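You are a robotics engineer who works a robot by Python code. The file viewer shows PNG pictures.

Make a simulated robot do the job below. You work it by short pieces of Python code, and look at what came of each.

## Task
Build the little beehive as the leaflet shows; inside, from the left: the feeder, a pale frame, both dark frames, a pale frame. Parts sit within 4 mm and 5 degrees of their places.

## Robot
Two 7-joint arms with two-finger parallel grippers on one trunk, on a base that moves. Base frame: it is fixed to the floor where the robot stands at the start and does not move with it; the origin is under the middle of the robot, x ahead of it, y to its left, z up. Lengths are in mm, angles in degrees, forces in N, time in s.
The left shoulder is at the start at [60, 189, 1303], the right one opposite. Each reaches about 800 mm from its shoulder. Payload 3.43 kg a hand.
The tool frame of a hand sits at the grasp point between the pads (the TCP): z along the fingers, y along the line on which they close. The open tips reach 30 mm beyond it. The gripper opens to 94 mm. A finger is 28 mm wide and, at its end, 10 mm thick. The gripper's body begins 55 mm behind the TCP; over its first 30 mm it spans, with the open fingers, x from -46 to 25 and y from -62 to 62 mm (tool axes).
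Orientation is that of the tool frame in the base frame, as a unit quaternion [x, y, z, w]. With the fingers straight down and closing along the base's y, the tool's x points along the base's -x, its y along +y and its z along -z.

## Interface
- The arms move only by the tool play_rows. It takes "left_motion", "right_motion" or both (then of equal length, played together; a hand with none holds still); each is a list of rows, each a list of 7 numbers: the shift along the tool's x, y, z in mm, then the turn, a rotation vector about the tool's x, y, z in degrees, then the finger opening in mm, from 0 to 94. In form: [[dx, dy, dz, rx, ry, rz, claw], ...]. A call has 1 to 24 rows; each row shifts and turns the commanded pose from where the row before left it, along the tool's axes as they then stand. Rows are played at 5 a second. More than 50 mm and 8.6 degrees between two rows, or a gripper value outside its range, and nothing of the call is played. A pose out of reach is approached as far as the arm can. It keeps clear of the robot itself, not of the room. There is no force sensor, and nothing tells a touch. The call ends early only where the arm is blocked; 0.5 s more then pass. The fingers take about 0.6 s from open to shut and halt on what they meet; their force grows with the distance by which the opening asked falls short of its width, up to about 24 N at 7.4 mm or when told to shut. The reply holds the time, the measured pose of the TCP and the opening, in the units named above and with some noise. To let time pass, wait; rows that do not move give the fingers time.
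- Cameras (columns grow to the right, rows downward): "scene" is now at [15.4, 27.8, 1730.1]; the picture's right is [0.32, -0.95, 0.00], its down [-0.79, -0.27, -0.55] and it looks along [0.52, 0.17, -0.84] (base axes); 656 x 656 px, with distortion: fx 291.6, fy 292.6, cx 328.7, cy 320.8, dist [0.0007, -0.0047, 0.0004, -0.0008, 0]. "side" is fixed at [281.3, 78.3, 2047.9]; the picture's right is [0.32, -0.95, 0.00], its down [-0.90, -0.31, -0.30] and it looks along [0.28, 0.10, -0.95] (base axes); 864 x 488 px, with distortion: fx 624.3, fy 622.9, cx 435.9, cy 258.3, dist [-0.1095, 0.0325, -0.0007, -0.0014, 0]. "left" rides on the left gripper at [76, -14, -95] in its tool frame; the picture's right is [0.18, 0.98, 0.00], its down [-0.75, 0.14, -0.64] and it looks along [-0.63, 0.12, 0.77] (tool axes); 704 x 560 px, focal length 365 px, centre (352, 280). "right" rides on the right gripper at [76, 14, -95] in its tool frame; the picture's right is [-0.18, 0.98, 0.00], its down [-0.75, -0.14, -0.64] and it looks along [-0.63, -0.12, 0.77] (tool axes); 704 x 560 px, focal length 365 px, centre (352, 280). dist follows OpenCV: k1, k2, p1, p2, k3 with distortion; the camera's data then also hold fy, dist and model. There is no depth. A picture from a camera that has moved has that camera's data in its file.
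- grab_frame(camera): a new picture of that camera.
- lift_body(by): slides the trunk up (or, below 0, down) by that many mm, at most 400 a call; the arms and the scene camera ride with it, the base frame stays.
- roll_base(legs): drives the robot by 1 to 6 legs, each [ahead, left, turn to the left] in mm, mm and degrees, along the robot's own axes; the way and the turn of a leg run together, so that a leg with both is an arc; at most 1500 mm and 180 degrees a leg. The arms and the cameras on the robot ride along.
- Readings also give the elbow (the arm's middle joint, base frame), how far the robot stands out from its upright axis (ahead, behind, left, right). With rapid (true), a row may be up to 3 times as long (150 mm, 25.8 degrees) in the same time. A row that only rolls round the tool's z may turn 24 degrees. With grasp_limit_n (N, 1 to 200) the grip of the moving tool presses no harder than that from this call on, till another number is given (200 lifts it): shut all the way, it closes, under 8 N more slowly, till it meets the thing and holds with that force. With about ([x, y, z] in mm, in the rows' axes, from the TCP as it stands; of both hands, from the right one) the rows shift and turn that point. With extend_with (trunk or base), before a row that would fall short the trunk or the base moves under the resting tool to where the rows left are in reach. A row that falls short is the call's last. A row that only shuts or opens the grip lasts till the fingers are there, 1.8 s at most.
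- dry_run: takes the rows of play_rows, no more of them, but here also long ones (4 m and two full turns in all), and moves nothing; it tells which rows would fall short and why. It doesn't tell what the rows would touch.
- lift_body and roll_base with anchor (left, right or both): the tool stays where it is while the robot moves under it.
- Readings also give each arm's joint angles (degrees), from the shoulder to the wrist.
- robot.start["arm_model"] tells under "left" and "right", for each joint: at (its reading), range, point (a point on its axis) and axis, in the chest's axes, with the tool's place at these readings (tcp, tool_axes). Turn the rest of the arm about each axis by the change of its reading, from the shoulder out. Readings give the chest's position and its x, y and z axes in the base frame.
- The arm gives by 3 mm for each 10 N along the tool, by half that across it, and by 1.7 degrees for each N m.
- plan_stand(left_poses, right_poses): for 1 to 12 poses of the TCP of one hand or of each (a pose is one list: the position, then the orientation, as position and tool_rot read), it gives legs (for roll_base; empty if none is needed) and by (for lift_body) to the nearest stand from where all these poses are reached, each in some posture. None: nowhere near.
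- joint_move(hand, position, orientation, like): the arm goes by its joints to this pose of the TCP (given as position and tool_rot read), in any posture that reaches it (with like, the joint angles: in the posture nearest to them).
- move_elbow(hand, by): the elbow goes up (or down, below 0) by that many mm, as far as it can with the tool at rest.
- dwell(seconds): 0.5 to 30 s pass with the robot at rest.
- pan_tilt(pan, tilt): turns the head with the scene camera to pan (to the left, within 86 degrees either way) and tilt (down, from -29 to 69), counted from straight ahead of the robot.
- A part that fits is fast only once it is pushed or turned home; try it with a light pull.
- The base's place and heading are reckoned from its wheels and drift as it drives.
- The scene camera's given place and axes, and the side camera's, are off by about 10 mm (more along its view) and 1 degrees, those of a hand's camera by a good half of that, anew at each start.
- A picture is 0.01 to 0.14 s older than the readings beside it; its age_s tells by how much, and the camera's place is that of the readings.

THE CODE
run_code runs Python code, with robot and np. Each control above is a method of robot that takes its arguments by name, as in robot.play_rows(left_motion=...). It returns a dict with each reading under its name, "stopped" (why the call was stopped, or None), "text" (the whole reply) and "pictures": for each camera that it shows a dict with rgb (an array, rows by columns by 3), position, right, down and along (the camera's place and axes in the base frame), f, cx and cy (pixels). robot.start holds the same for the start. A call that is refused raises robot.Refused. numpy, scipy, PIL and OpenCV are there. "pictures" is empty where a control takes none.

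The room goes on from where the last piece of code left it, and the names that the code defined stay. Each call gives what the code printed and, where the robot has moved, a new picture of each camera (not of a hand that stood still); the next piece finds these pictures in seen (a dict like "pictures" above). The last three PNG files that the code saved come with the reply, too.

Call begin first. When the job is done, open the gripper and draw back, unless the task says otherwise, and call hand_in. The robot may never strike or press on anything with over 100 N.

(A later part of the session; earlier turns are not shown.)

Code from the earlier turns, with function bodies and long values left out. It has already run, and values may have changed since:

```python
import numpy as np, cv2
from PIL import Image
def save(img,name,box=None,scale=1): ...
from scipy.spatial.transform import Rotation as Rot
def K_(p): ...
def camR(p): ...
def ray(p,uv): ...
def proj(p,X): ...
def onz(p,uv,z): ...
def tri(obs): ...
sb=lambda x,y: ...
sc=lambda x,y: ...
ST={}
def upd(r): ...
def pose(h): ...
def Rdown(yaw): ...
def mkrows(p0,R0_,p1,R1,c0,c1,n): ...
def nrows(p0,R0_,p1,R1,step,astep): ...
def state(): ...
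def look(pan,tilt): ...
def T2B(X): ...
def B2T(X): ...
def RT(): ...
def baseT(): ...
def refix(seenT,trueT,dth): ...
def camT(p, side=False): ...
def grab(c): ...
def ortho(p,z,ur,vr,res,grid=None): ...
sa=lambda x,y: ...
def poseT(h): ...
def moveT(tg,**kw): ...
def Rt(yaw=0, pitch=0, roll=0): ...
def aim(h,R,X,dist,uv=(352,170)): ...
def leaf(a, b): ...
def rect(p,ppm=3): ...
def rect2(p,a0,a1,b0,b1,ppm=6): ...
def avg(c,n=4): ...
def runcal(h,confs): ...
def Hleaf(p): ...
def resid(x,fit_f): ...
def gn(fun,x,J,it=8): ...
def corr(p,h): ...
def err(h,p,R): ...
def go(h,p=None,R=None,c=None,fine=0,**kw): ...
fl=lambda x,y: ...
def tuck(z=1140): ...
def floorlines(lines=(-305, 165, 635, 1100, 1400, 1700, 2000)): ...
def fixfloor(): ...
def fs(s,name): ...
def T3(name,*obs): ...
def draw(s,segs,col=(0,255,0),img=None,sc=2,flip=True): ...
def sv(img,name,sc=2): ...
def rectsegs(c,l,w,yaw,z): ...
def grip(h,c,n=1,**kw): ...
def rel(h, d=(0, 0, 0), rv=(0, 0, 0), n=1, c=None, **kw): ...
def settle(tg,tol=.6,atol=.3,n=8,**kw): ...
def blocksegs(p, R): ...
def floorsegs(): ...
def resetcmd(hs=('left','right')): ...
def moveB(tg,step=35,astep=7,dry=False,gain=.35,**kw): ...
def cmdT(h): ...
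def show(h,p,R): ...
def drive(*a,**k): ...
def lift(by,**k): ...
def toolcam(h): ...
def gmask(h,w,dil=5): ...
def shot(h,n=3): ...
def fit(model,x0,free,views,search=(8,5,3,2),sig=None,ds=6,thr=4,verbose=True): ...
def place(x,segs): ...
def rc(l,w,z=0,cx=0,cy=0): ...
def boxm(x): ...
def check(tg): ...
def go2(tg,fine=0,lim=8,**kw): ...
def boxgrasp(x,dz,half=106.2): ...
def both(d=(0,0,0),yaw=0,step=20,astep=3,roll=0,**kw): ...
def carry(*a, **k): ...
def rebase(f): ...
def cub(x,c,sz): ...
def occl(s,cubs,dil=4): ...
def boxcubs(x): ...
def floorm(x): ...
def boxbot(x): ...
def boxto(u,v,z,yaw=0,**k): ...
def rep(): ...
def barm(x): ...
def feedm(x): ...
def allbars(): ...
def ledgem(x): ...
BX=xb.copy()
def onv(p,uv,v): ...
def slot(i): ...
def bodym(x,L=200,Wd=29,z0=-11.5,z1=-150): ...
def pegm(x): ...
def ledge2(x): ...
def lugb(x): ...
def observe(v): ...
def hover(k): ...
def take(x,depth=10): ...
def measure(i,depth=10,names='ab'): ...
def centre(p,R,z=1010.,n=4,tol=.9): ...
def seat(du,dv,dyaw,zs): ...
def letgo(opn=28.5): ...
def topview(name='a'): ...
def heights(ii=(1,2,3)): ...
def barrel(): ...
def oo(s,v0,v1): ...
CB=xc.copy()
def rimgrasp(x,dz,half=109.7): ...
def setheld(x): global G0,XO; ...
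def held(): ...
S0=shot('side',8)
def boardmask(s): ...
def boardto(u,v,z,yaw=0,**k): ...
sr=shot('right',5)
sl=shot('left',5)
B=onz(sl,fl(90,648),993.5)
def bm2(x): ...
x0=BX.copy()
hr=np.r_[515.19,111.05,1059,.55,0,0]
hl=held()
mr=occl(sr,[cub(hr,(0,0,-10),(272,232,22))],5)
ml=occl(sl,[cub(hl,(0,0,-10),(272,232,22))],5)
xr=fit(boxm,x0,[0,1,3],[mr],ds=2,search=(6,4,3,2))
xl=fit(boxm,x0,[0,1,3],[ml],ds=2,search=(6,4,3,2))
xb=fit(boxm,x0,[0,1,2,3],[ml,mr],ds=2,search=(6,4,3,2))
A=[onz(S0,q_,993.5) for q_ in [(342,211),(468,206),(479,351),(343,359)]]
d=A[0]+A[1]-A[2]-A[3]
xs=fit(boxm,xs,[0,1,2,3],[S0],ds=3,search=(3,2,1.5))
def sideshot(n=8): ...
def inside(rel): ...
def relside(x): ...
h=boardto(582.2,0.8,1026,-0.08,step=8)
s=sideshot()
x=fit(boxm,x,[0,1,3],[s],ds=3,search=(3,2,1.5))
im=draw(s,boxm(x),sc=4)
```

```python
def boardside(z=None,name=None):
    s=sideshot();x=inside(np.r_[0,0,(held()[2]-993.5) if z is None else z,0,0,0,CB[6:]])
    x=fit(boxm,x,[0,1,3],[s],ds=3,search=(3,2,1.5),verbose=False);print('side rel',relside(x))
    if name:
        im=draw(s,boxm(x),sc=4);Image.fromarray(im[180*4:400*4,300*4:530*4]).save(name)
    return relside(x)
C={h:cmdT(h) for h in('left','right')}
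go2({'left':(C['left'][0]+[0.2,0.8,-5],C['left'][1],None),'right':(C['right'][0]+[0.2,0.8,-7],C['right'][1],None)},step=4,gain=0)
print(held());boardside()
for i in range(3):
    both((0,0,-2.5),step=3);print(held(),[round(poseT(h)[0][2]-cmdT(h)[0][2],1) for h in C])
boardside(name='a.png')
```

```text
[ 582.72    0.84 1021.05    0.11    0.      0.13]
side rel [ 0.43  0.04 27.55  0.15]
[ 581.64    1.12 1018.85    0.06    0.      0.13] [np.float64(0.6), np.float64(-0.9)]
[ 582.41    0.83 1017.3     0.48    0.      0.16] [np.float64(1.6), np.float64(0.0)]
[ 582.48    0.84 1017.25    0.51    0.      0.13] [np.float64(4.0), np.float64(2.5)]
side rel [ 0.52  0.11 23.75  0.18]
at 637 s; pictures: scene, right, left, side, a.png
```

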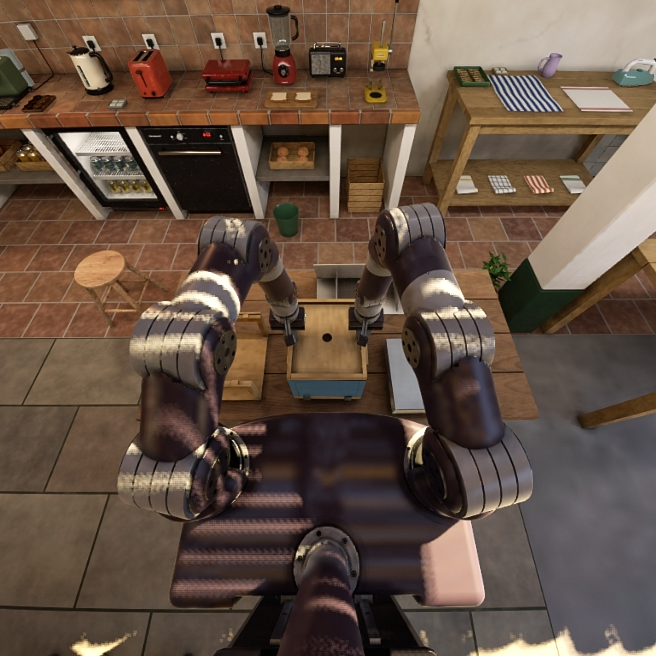

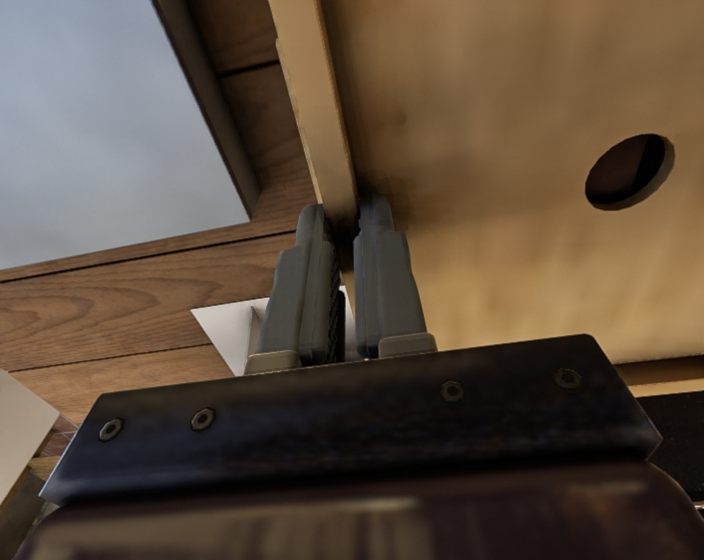

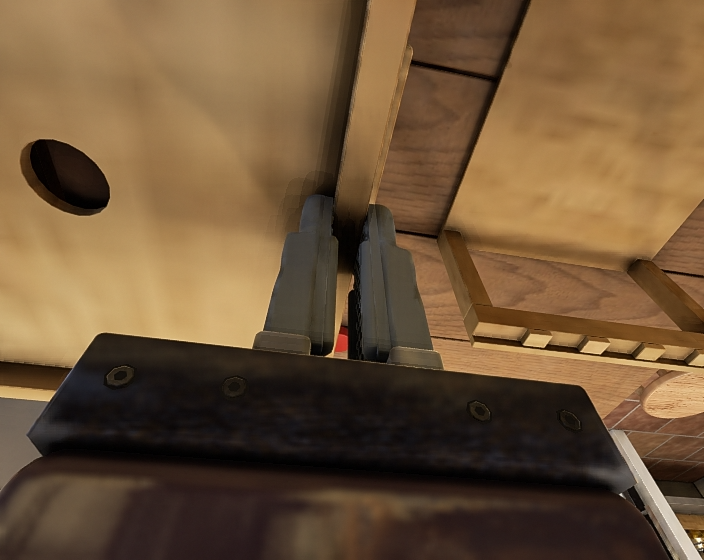

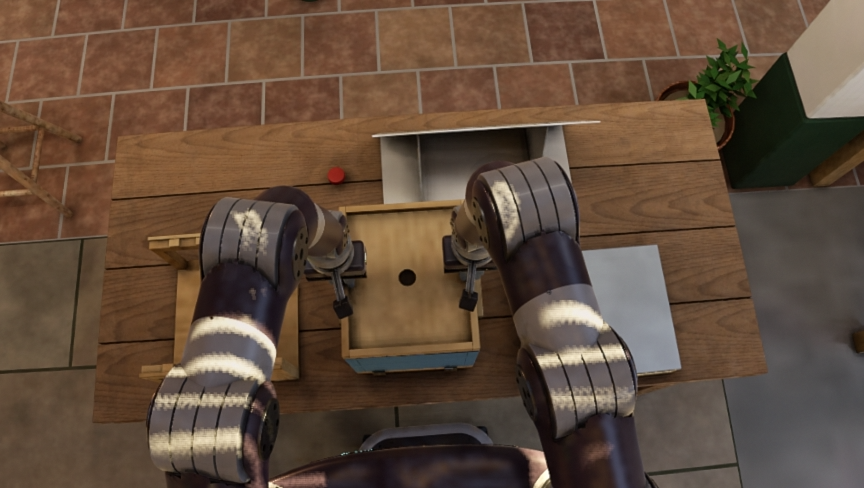

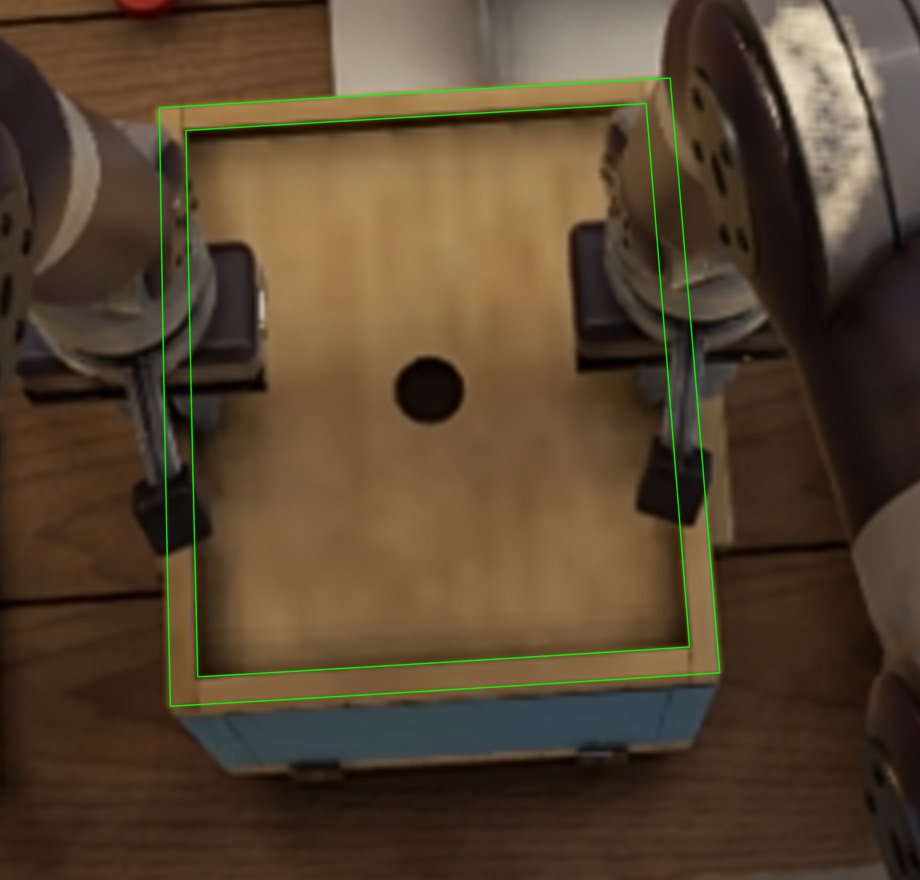

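```python
both((0,0,2.5),step=3)
grip(['left','right'],32,3)
both((0,0,25),step=6)
go2({'left':([560,190,1130],Rt(0),60),'right':([560,-190,1130],Rt(0),60)})
boardside(21.5,'a.png')
go2({'left':([470,170,1090],Rt(-20,-5),60),'right':([470,-170,1090],Rt(20,-5),60)})
sl,sr=shot('left'),shot('right');fs(sl,'b.png');fs(sr,'c.png')
```

```text
grip [31.8, 31.7]
side rel [ 1.15  0.77 21.5   0.33]
at 643 s; pictures: scene, right, left, side, a.png, b.png, c.png
```

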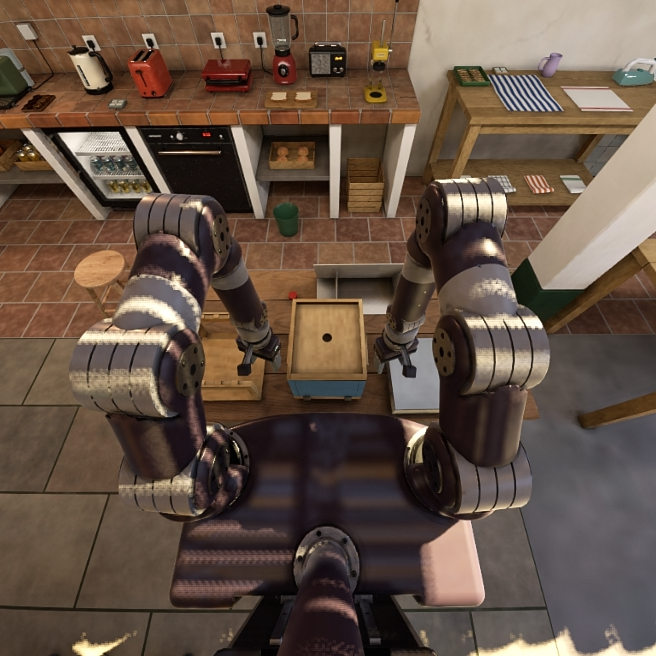

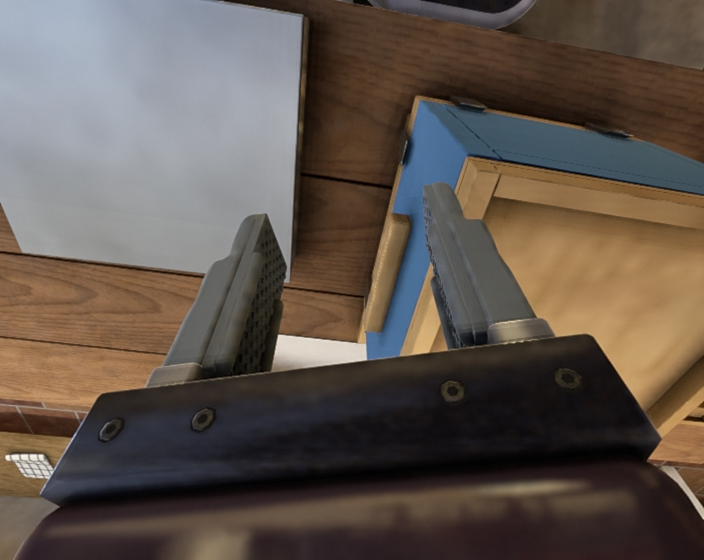

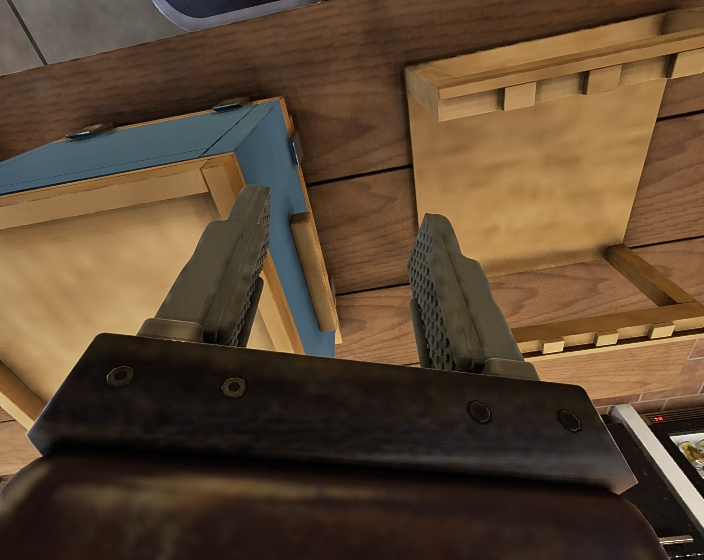

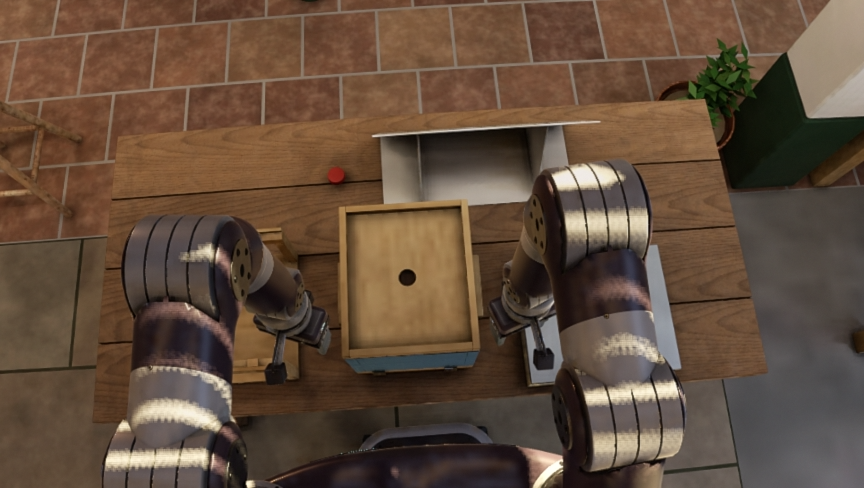

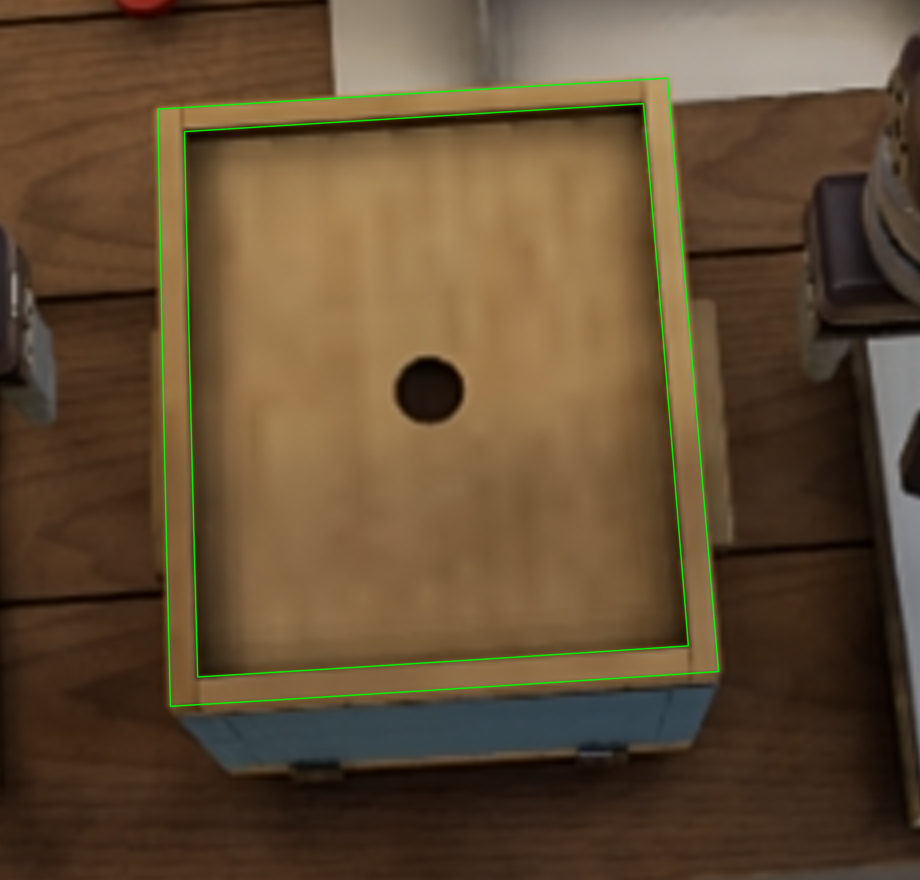

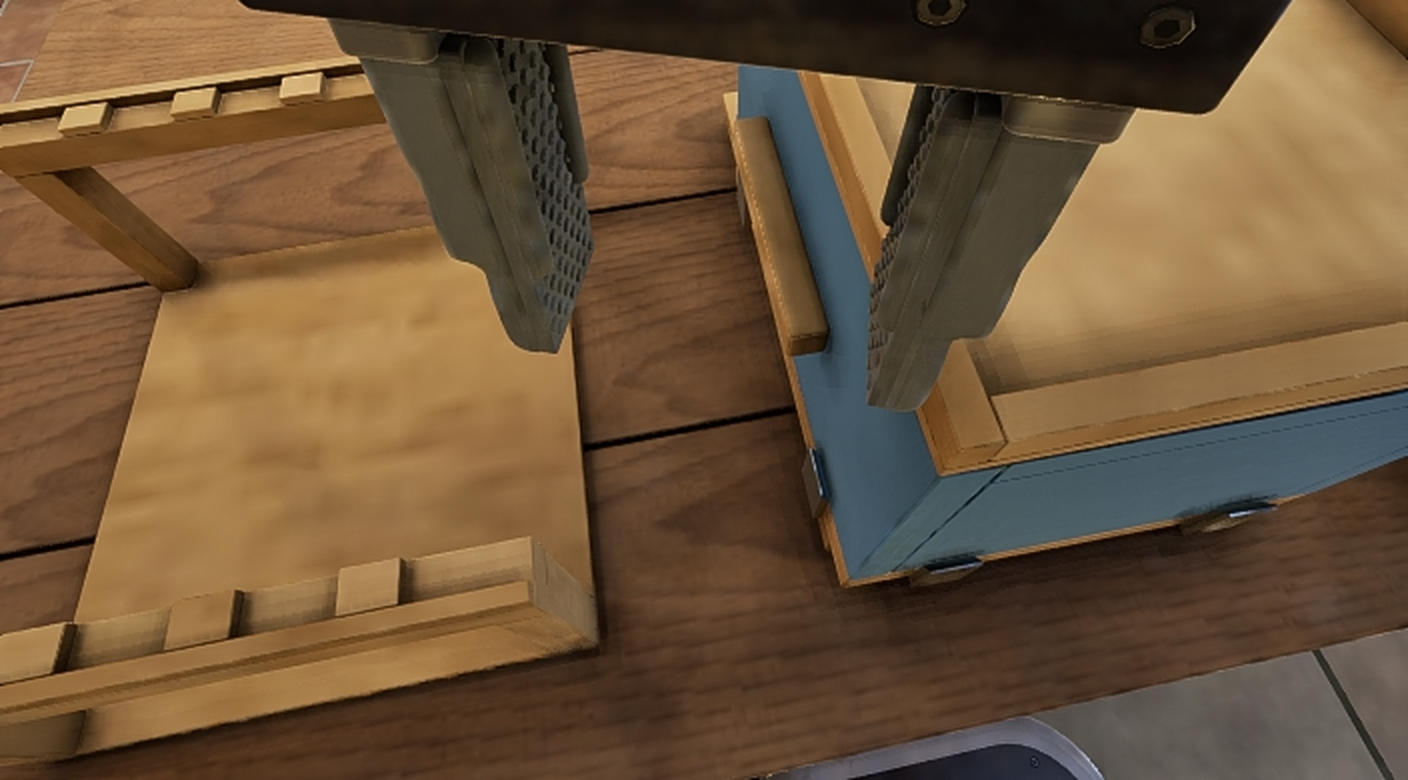

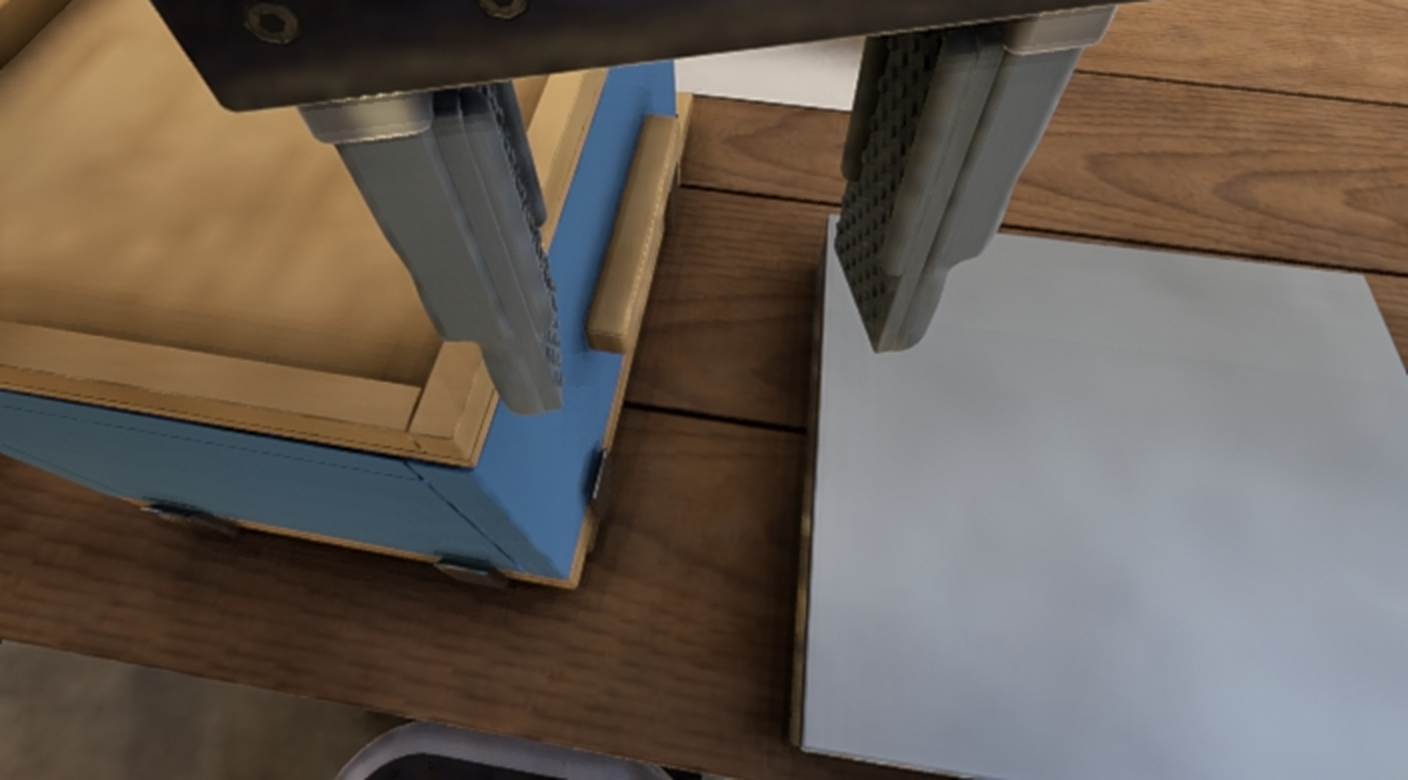

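```python
def cropf(s,box,k):
    im=Image.fromarray(np.ascontiguousarray(s['rgb'][::-1,::-1]));x0,y0,x1,y1=box
    im=im.crop((x0//2,(y0+340)//2,x1//2,(y1+340)//2));return im.resize((im.width*k,im.height*k),Image.BICUBIC).point(lambda x:int(255*(x/255)**.7))
sl,sr=shot('left',8),shot('right',8)
a=cropf(sl,(780,400,1040,620),6);b=cropf(sr,(380,400,640,620),6)
J=Image.new('RGB',(a.width*2,a.height));J.paste(a,(0,0));J.paste(b,(a.width,0));J.save('a.png')
```

```text
at 643 s; pictures: a.png
```

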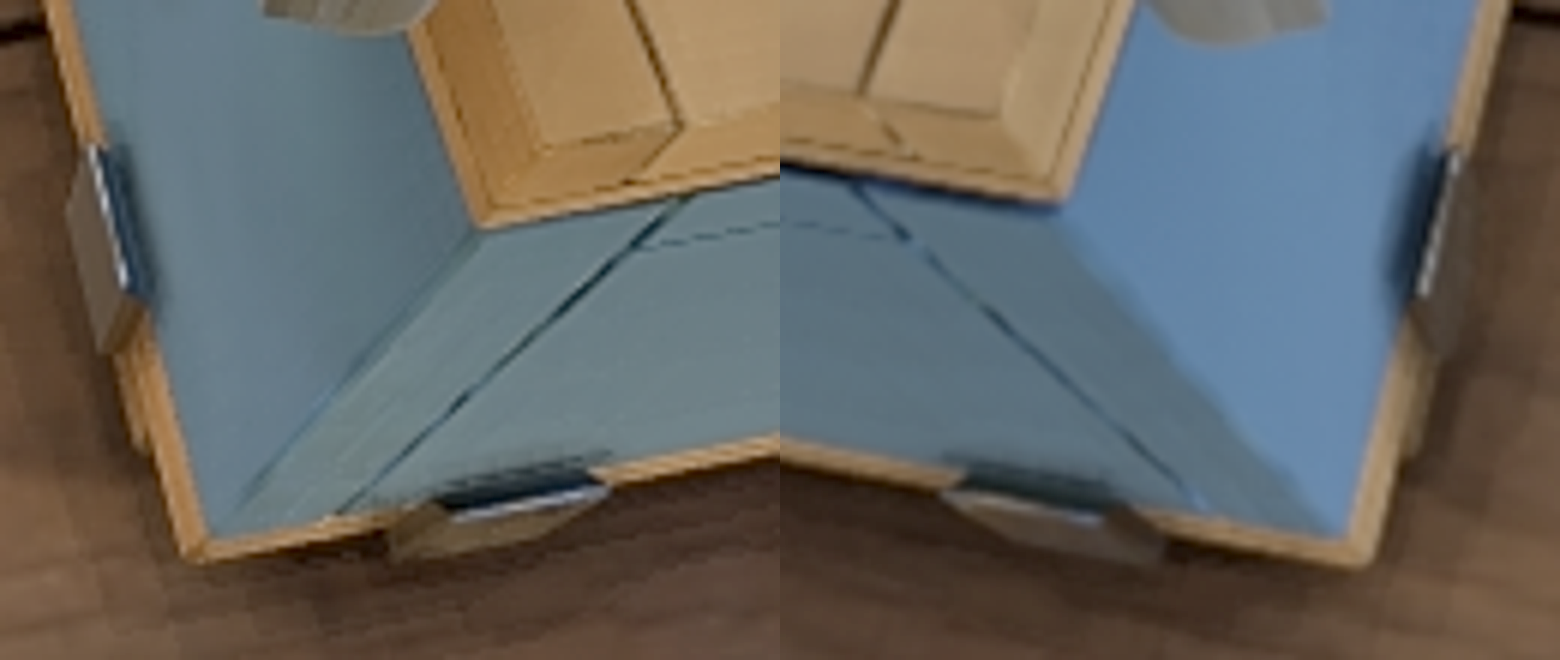

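```python
for pitch in (0,15,30):
    P=T2B(np.array([895,148,812.]));Q=(RT()*Rt(0,pitch)).as_quat()
    r=robot.plan_stand(left_poses=[list(map(float,np.r_[P,Q]))]);print(pitch,r['text'][:300])
am=robot.start['arm_model']['left'];print(am)
print(ST['chest position'])
```

```text
0 legs: [[300.0, -75.0, 0.0]]
by: -100.0
15 legs: [[300.0, 0.0, 0.0]]
by: -100.0
30 legs: [[300.0, 0.0, 0.0]]
by: -100.0
{'at': [67.07, 30.4, 27.07, 102.85, -0.05, 19.65, -67.03], 'range': [[-129.0, 129.0], [-18.0, 155.0], [-26.0, 95.0], [2.0, 147.0], [-164.0, 164.0], [-115.0, 55.0], [-172.0, 172.0]], 'point': [[59.3, 186.8, -99.3], [59.2, 186.7, 0.7], [90.4, 260.4, 137.8], [149.8, 400.8, 194.2], [173.9, 457.8, 124.5], [198.1, 515.2, -48.5], [198.2, 515.4, -118.5]], 'axis': [[-0.0006, -0.0016, 1.0], [-0.921, 0.3896, 0.0001], [-0.921, 0.3896, 0.0001], [-0.921, 0.3896, 0.0001], [-0.1318, -0.3118, 0.941], [-0.9207, 0.3904, 0.0004], [-0.0006, -0.0024, 1.0]], 'slides': [False, False, False, False, False, False, False], 'tcp': [198.3, 515.7, -253.5], 'tool_axes': [[-1.0, 0.0001, -0.0006], [0.0001, 1.0, 0.0024], [0.0006, 0.0024, -1.0]]}
[351.2, -79.9, 1398.1]
at 643 s; pictures: scene, side
```

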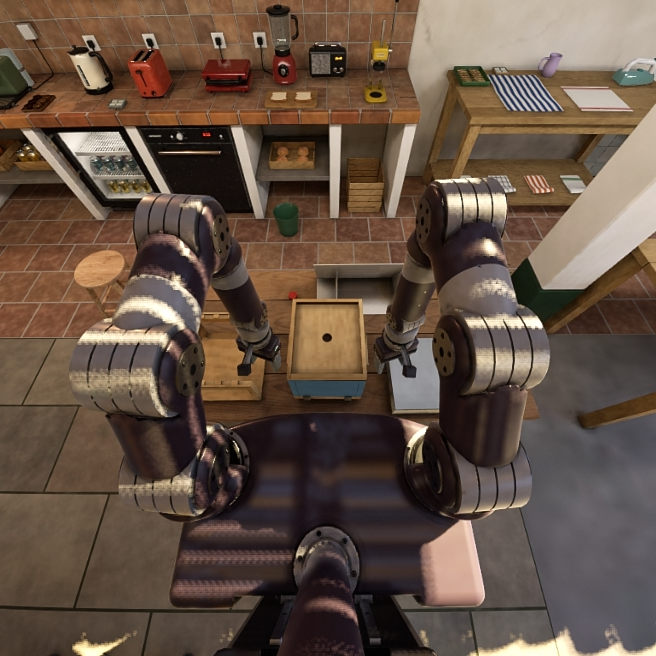

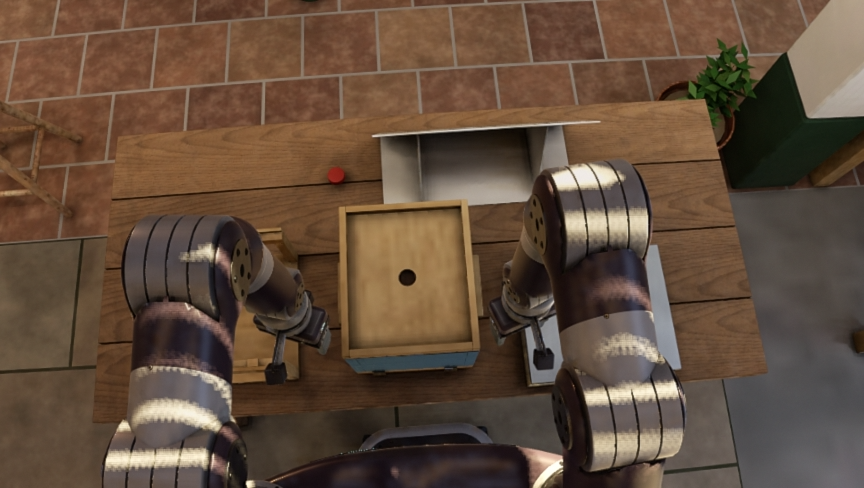

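```python
go2({'left':([450,185,1140],Rt(0),60),'right':([450,-185,1140],Rt(0),60)})
tuck(1140)
drive(20,0,0)
drive(20,1030,0)
drive(500,1030,-90)
fixfloor()
s=shot('left');save(ortho(s,777,(300,1100),(400,800),1,100),'a.png')
look(60,60);state()
```

```text
base T [24.75 -2.14  0.24]
base T [  25.54 1015.35    0.54]
base T [ 498.3  1027.72  -88.56]
angle 2.446505932167568 n 98 du [20. 15. 17. 28. 30. 16. 20. 27. 31. 13. 28. 27. 30. 17. 17. 32. 29. 28. 19. 17. 19. 33. 75. 35. 26. 26. 13. 78. 13. 27. 14. 13. 15. 25. 27. 55.]
fixed [ 524.11 1027.72  -91.  ]
left B [ 367.7  840.7 1140.3] T [ 698.3   730.15 1140.3 ] grip 59.9 j [-2.3, 14.2, 41.0, 122.7, -2.8, 2.0, 5.2]
right B [  80.4  624.2 1142. ] T [ 338.59  734.56 1142.  ] grip 59.8 j [-2.3, 19.0, 34.4, 126.6, -10.3, 0.0, 12.8]
base [48.0, 969.6, -53.2] T [ 524.19 1027.65] out [348.0, 242.0, 257.0, 257.0] trunk [-971.0, 19.0] t 661.7
at 662 s; pictures: scene, right, left, side, a.png
```

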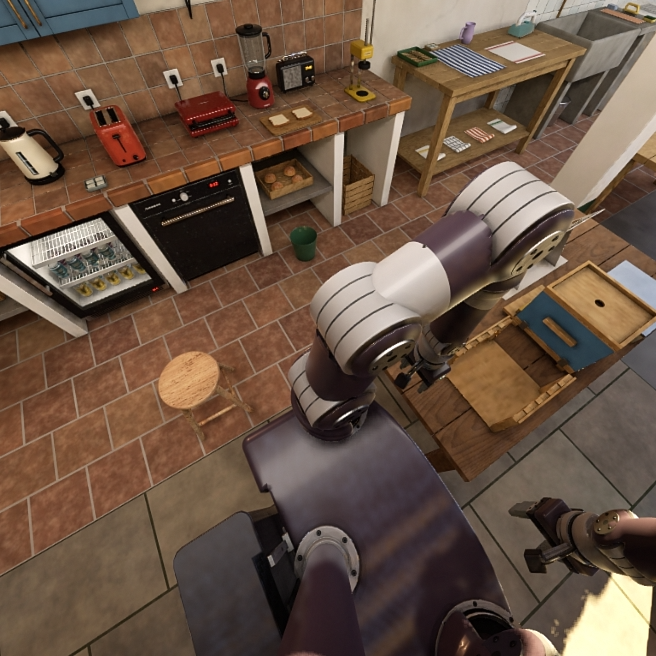

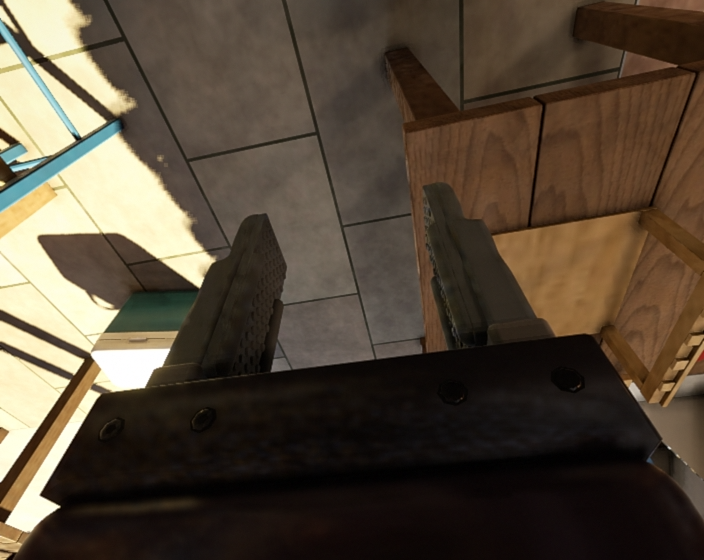

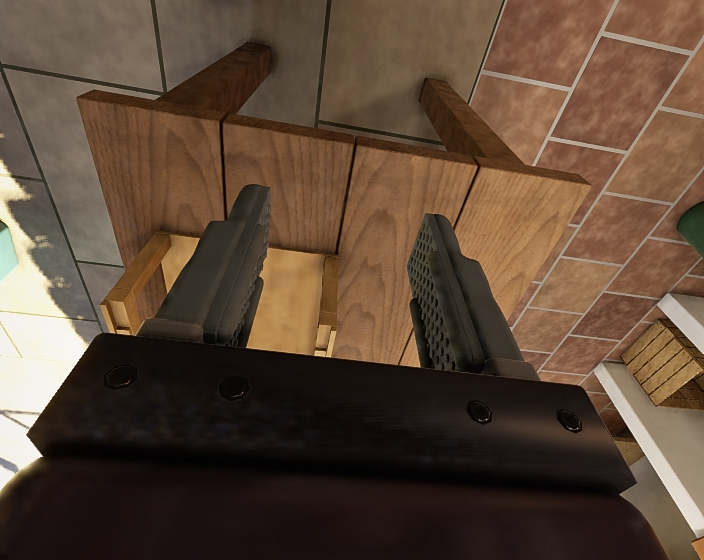

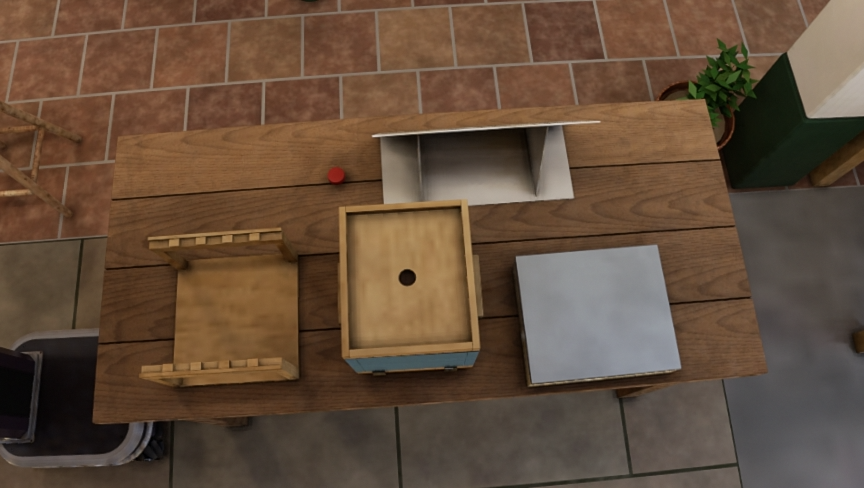

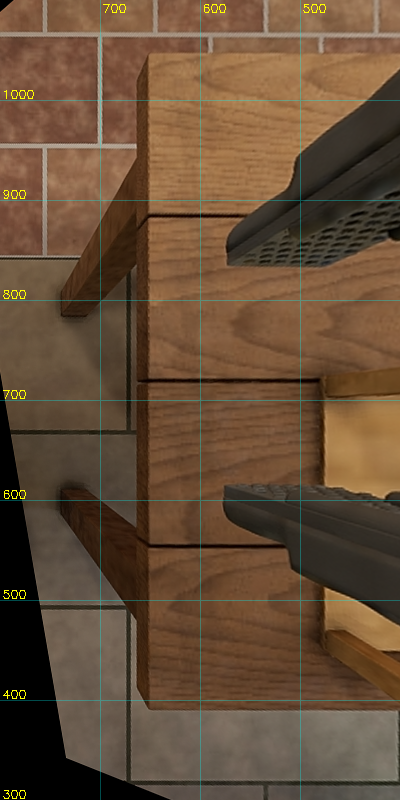

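```python
b=baseT();refix(b,(b[0]-4,b[1]+9),0)
s=shot('scene')
for q_ in [(250,409),(203,438),(228,366),(307,259)]: print(onz(s,q_,0))
sl=shot('left');print('leg feet',onz(sl,(427,80),0),onz(sl,(447,85),0),onz(sl,(250,42),0))
save(ortho(s,0,(700,2200),(0,1800),2,200),'a.png')
```

```text
[1200.01 1253.38    0.  ]
[1186.55 1555.76    0.  ]
[1533.93 1267.9     0.  ]
[2081.85  372.22    0.  ]
leg feet [952.93 624.52   0.  ] [1017.44  621.69    0.  ] [424.11 632.55   0.  ]
at 662 s; pictures: a.png
```

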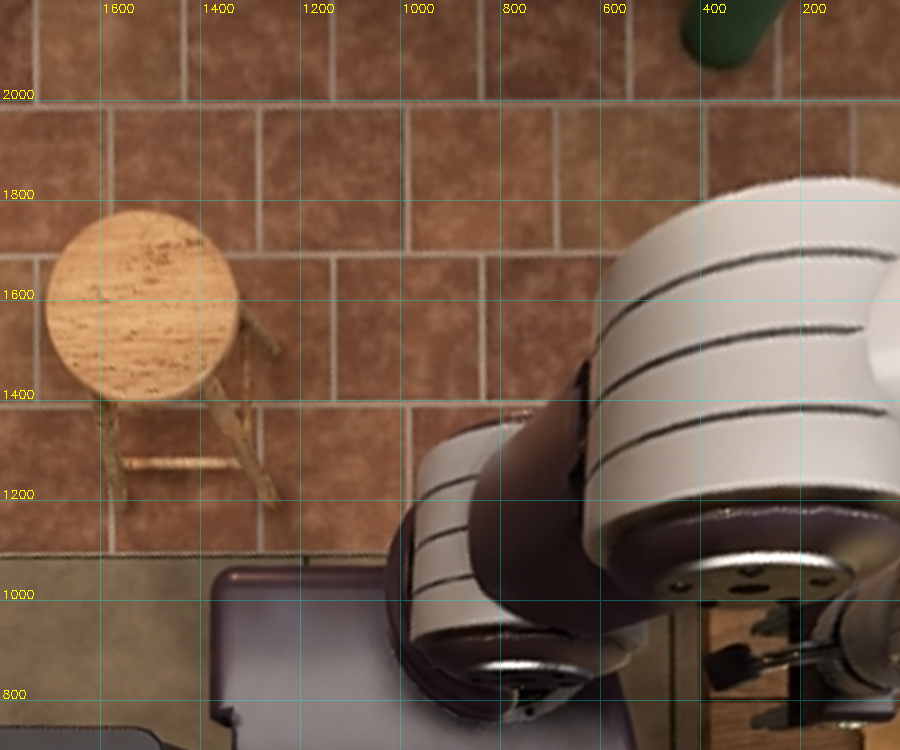

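```python
drive(850,945,-90)
fixfloor()
r=drive(1380,925,-90);print(r['stopped'])
r=drive(1400,500,180);print(r['stopped'])
fixfloor()
look(0,60);state()
```

```text
base T [841.48 947.05 -89.3 ]
angle 0.16489850373827153 n 99 du [-25.   9. -46.   7. -52.  -1.  -7. -13.  -7.   6.   5.   7. -40.  -6. -41.   5.  -6.  -6.  -6.  -6.   6.  -6.   8.   7.   7.   8.  -8.  -9. -72.  -4.   9.
   8.  -3.  -5.  -4.   8.  -6.   8.  -5.  -1.  10.]
fixed [837.25 947.05 -89.47]
base T [1367.53  922.96  -90.37]
None
base T [1397.03  499.72 -179.47]
None
angle 2.4628340090134344 n 84 du [-15.   6.   1.  11.  13.  12.  -3.  13.   0.  12.   0.   0.  -1.  -4.   7.   5.   5.   0.   1.  14.  14.  17.   4.  19.  18.   0.  17.   1.  -2.   3.   0.
  18.   1.]
fixed [1401.45  499.72  178.07]
left B [ 956.1  761.4 1140.6] T [1102.06  328.49 1140.6 ] grip 59.9 j [-2.3, 14.2, 41.0, 122.7, -2.8, 2.0, 5.2]
right B [ 732.2 1042.8 1140.3] T [1113.5   687.91 1140.3 ] grip 59.8 j [-2.3, 19.0, 34.4, 126.6, -10.3, 0.0, 12.8]
base [1073.5, 1085.6, -141.6] T [1401.38  499.65] out [348.0, 261.0, 257.0, 257.0] trunk [-971.0, 19.0] t 676.4
at 676 s; pictures: scene, right, left, side
```

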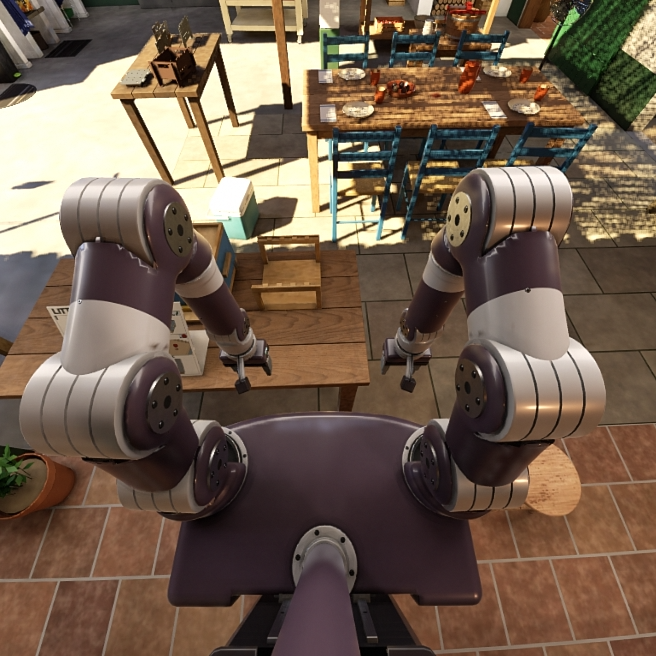

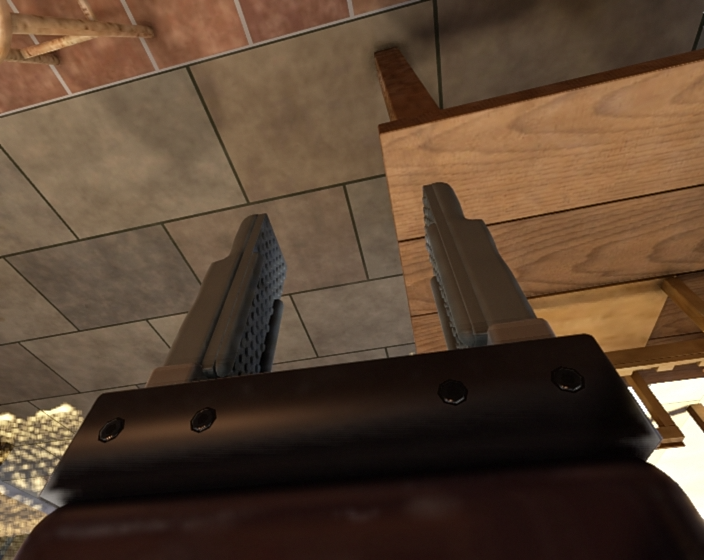

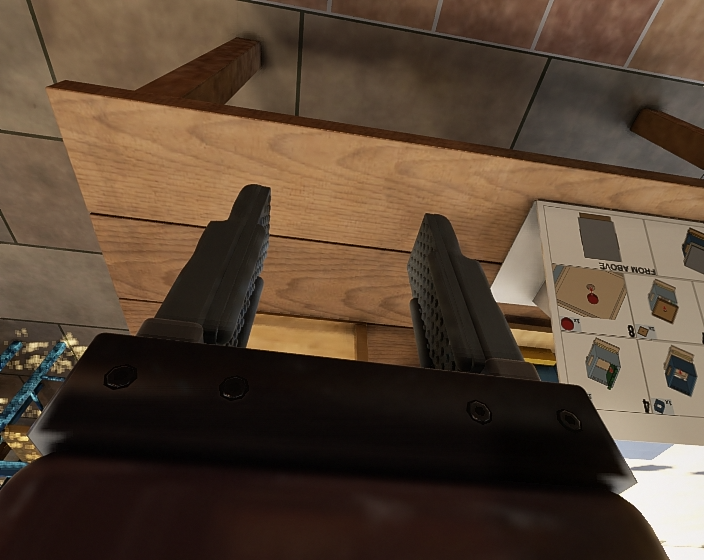

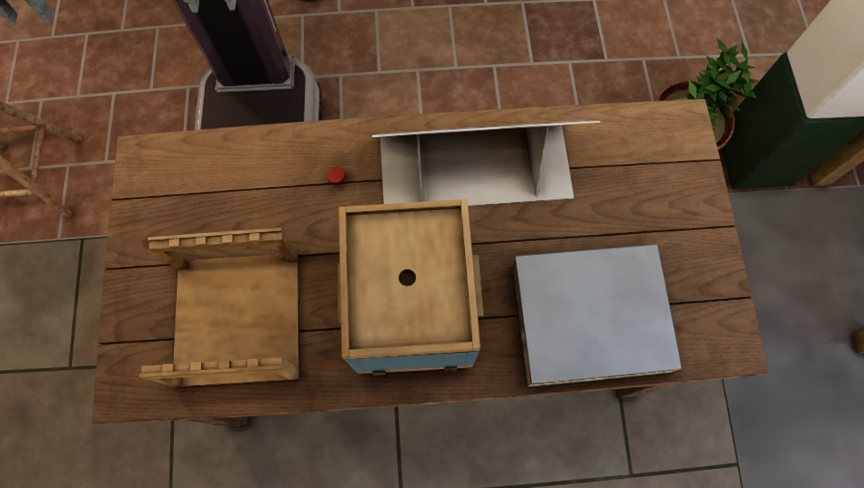

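```python
sl=shot('left');A=onz(sl,(47,88),777);print(A)
refix(A,(1043,663),0)
drive(1400,0,180)
X=np.array([905,-170,910.])
R=Rt(180,35);p=aim('left',R,X,420,(352,165));print(p)
go('left',p,R,c=94)
s=shot('left',6);fs(s,'a.png');state()
```

```text
[1034.23  665.65  777.  ]
base T [1409.09    3.48 -179.03]
[1140.25 -154.36 1103.66]
Traceback (most recent call last):
  File "code118", line 6, in <module>
    go('left',p,R,c=94)
    ~~^^^^^^^^^^^^^^^^^
  File "code19", line 16, in go
    return go2({h:(p,R,c)},fine,**kw)
  File "code43", line 15, in go2
    if not ok: raise RuntimeError('dry run: '+t)
               ^^^^^^^^^^^^^^^^^^^^^^^^^^^^^^^^^
RuntimeError: dry run: left hand would fall short: row 3, 4, 5, 6 (row 3: the arm would meet the robot's body; short by 9.0 mm and 6.0 degrees; no clear posture reaches the last pose from here; it does with the base -71.0 mm ahead and 71.0 to the left; it does with the tool turned by [10.0, -11.0, 0.0] degrees about the base axes; with extend_with the robot looks for a place from which the rows are in reach)
at 680 s; pictures: scene, right, left, side
```

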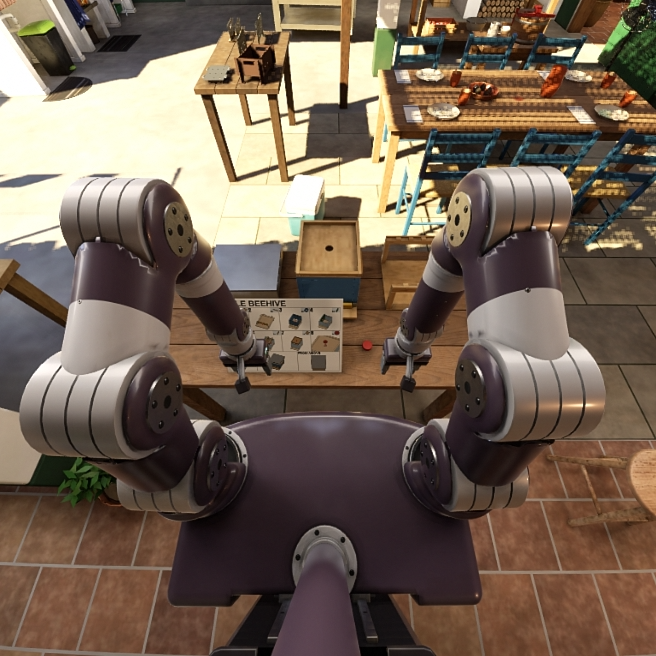

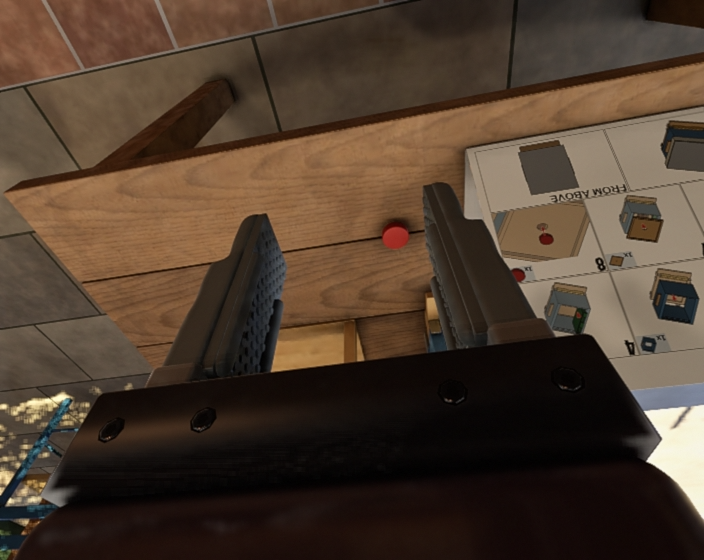

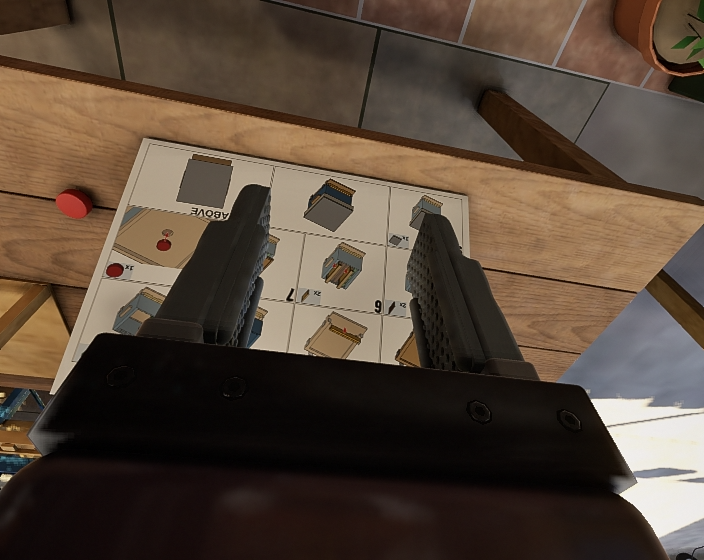

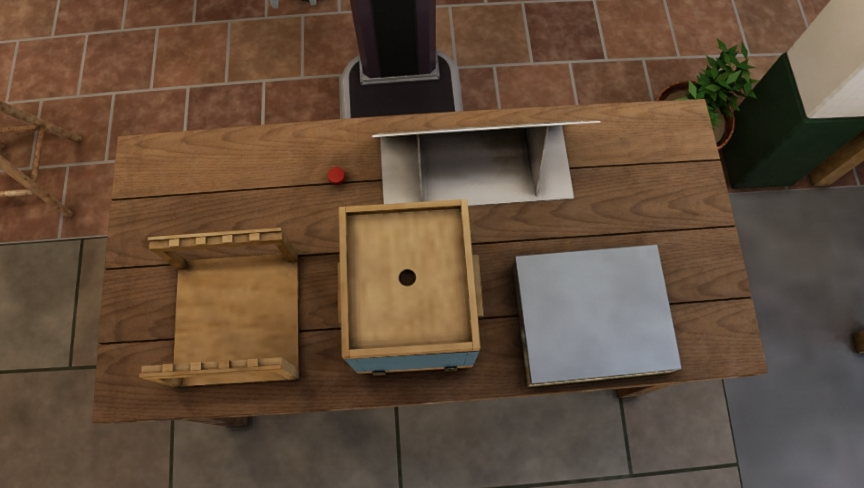

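```python
go('left',[1040,-130,975],Rt(180,5),c=94)
s=shot('left',6);fs(s,'a.png')
go('left',[1040,-270,975],Rt(180,5),c=94)
s=shot('left',6);fs(s,'b.png')
go('left',[1105,-180,1140],Rt(180),c=60)
```

```text
at 686 s; pictures: scene, left, side, a.png, b.png
```

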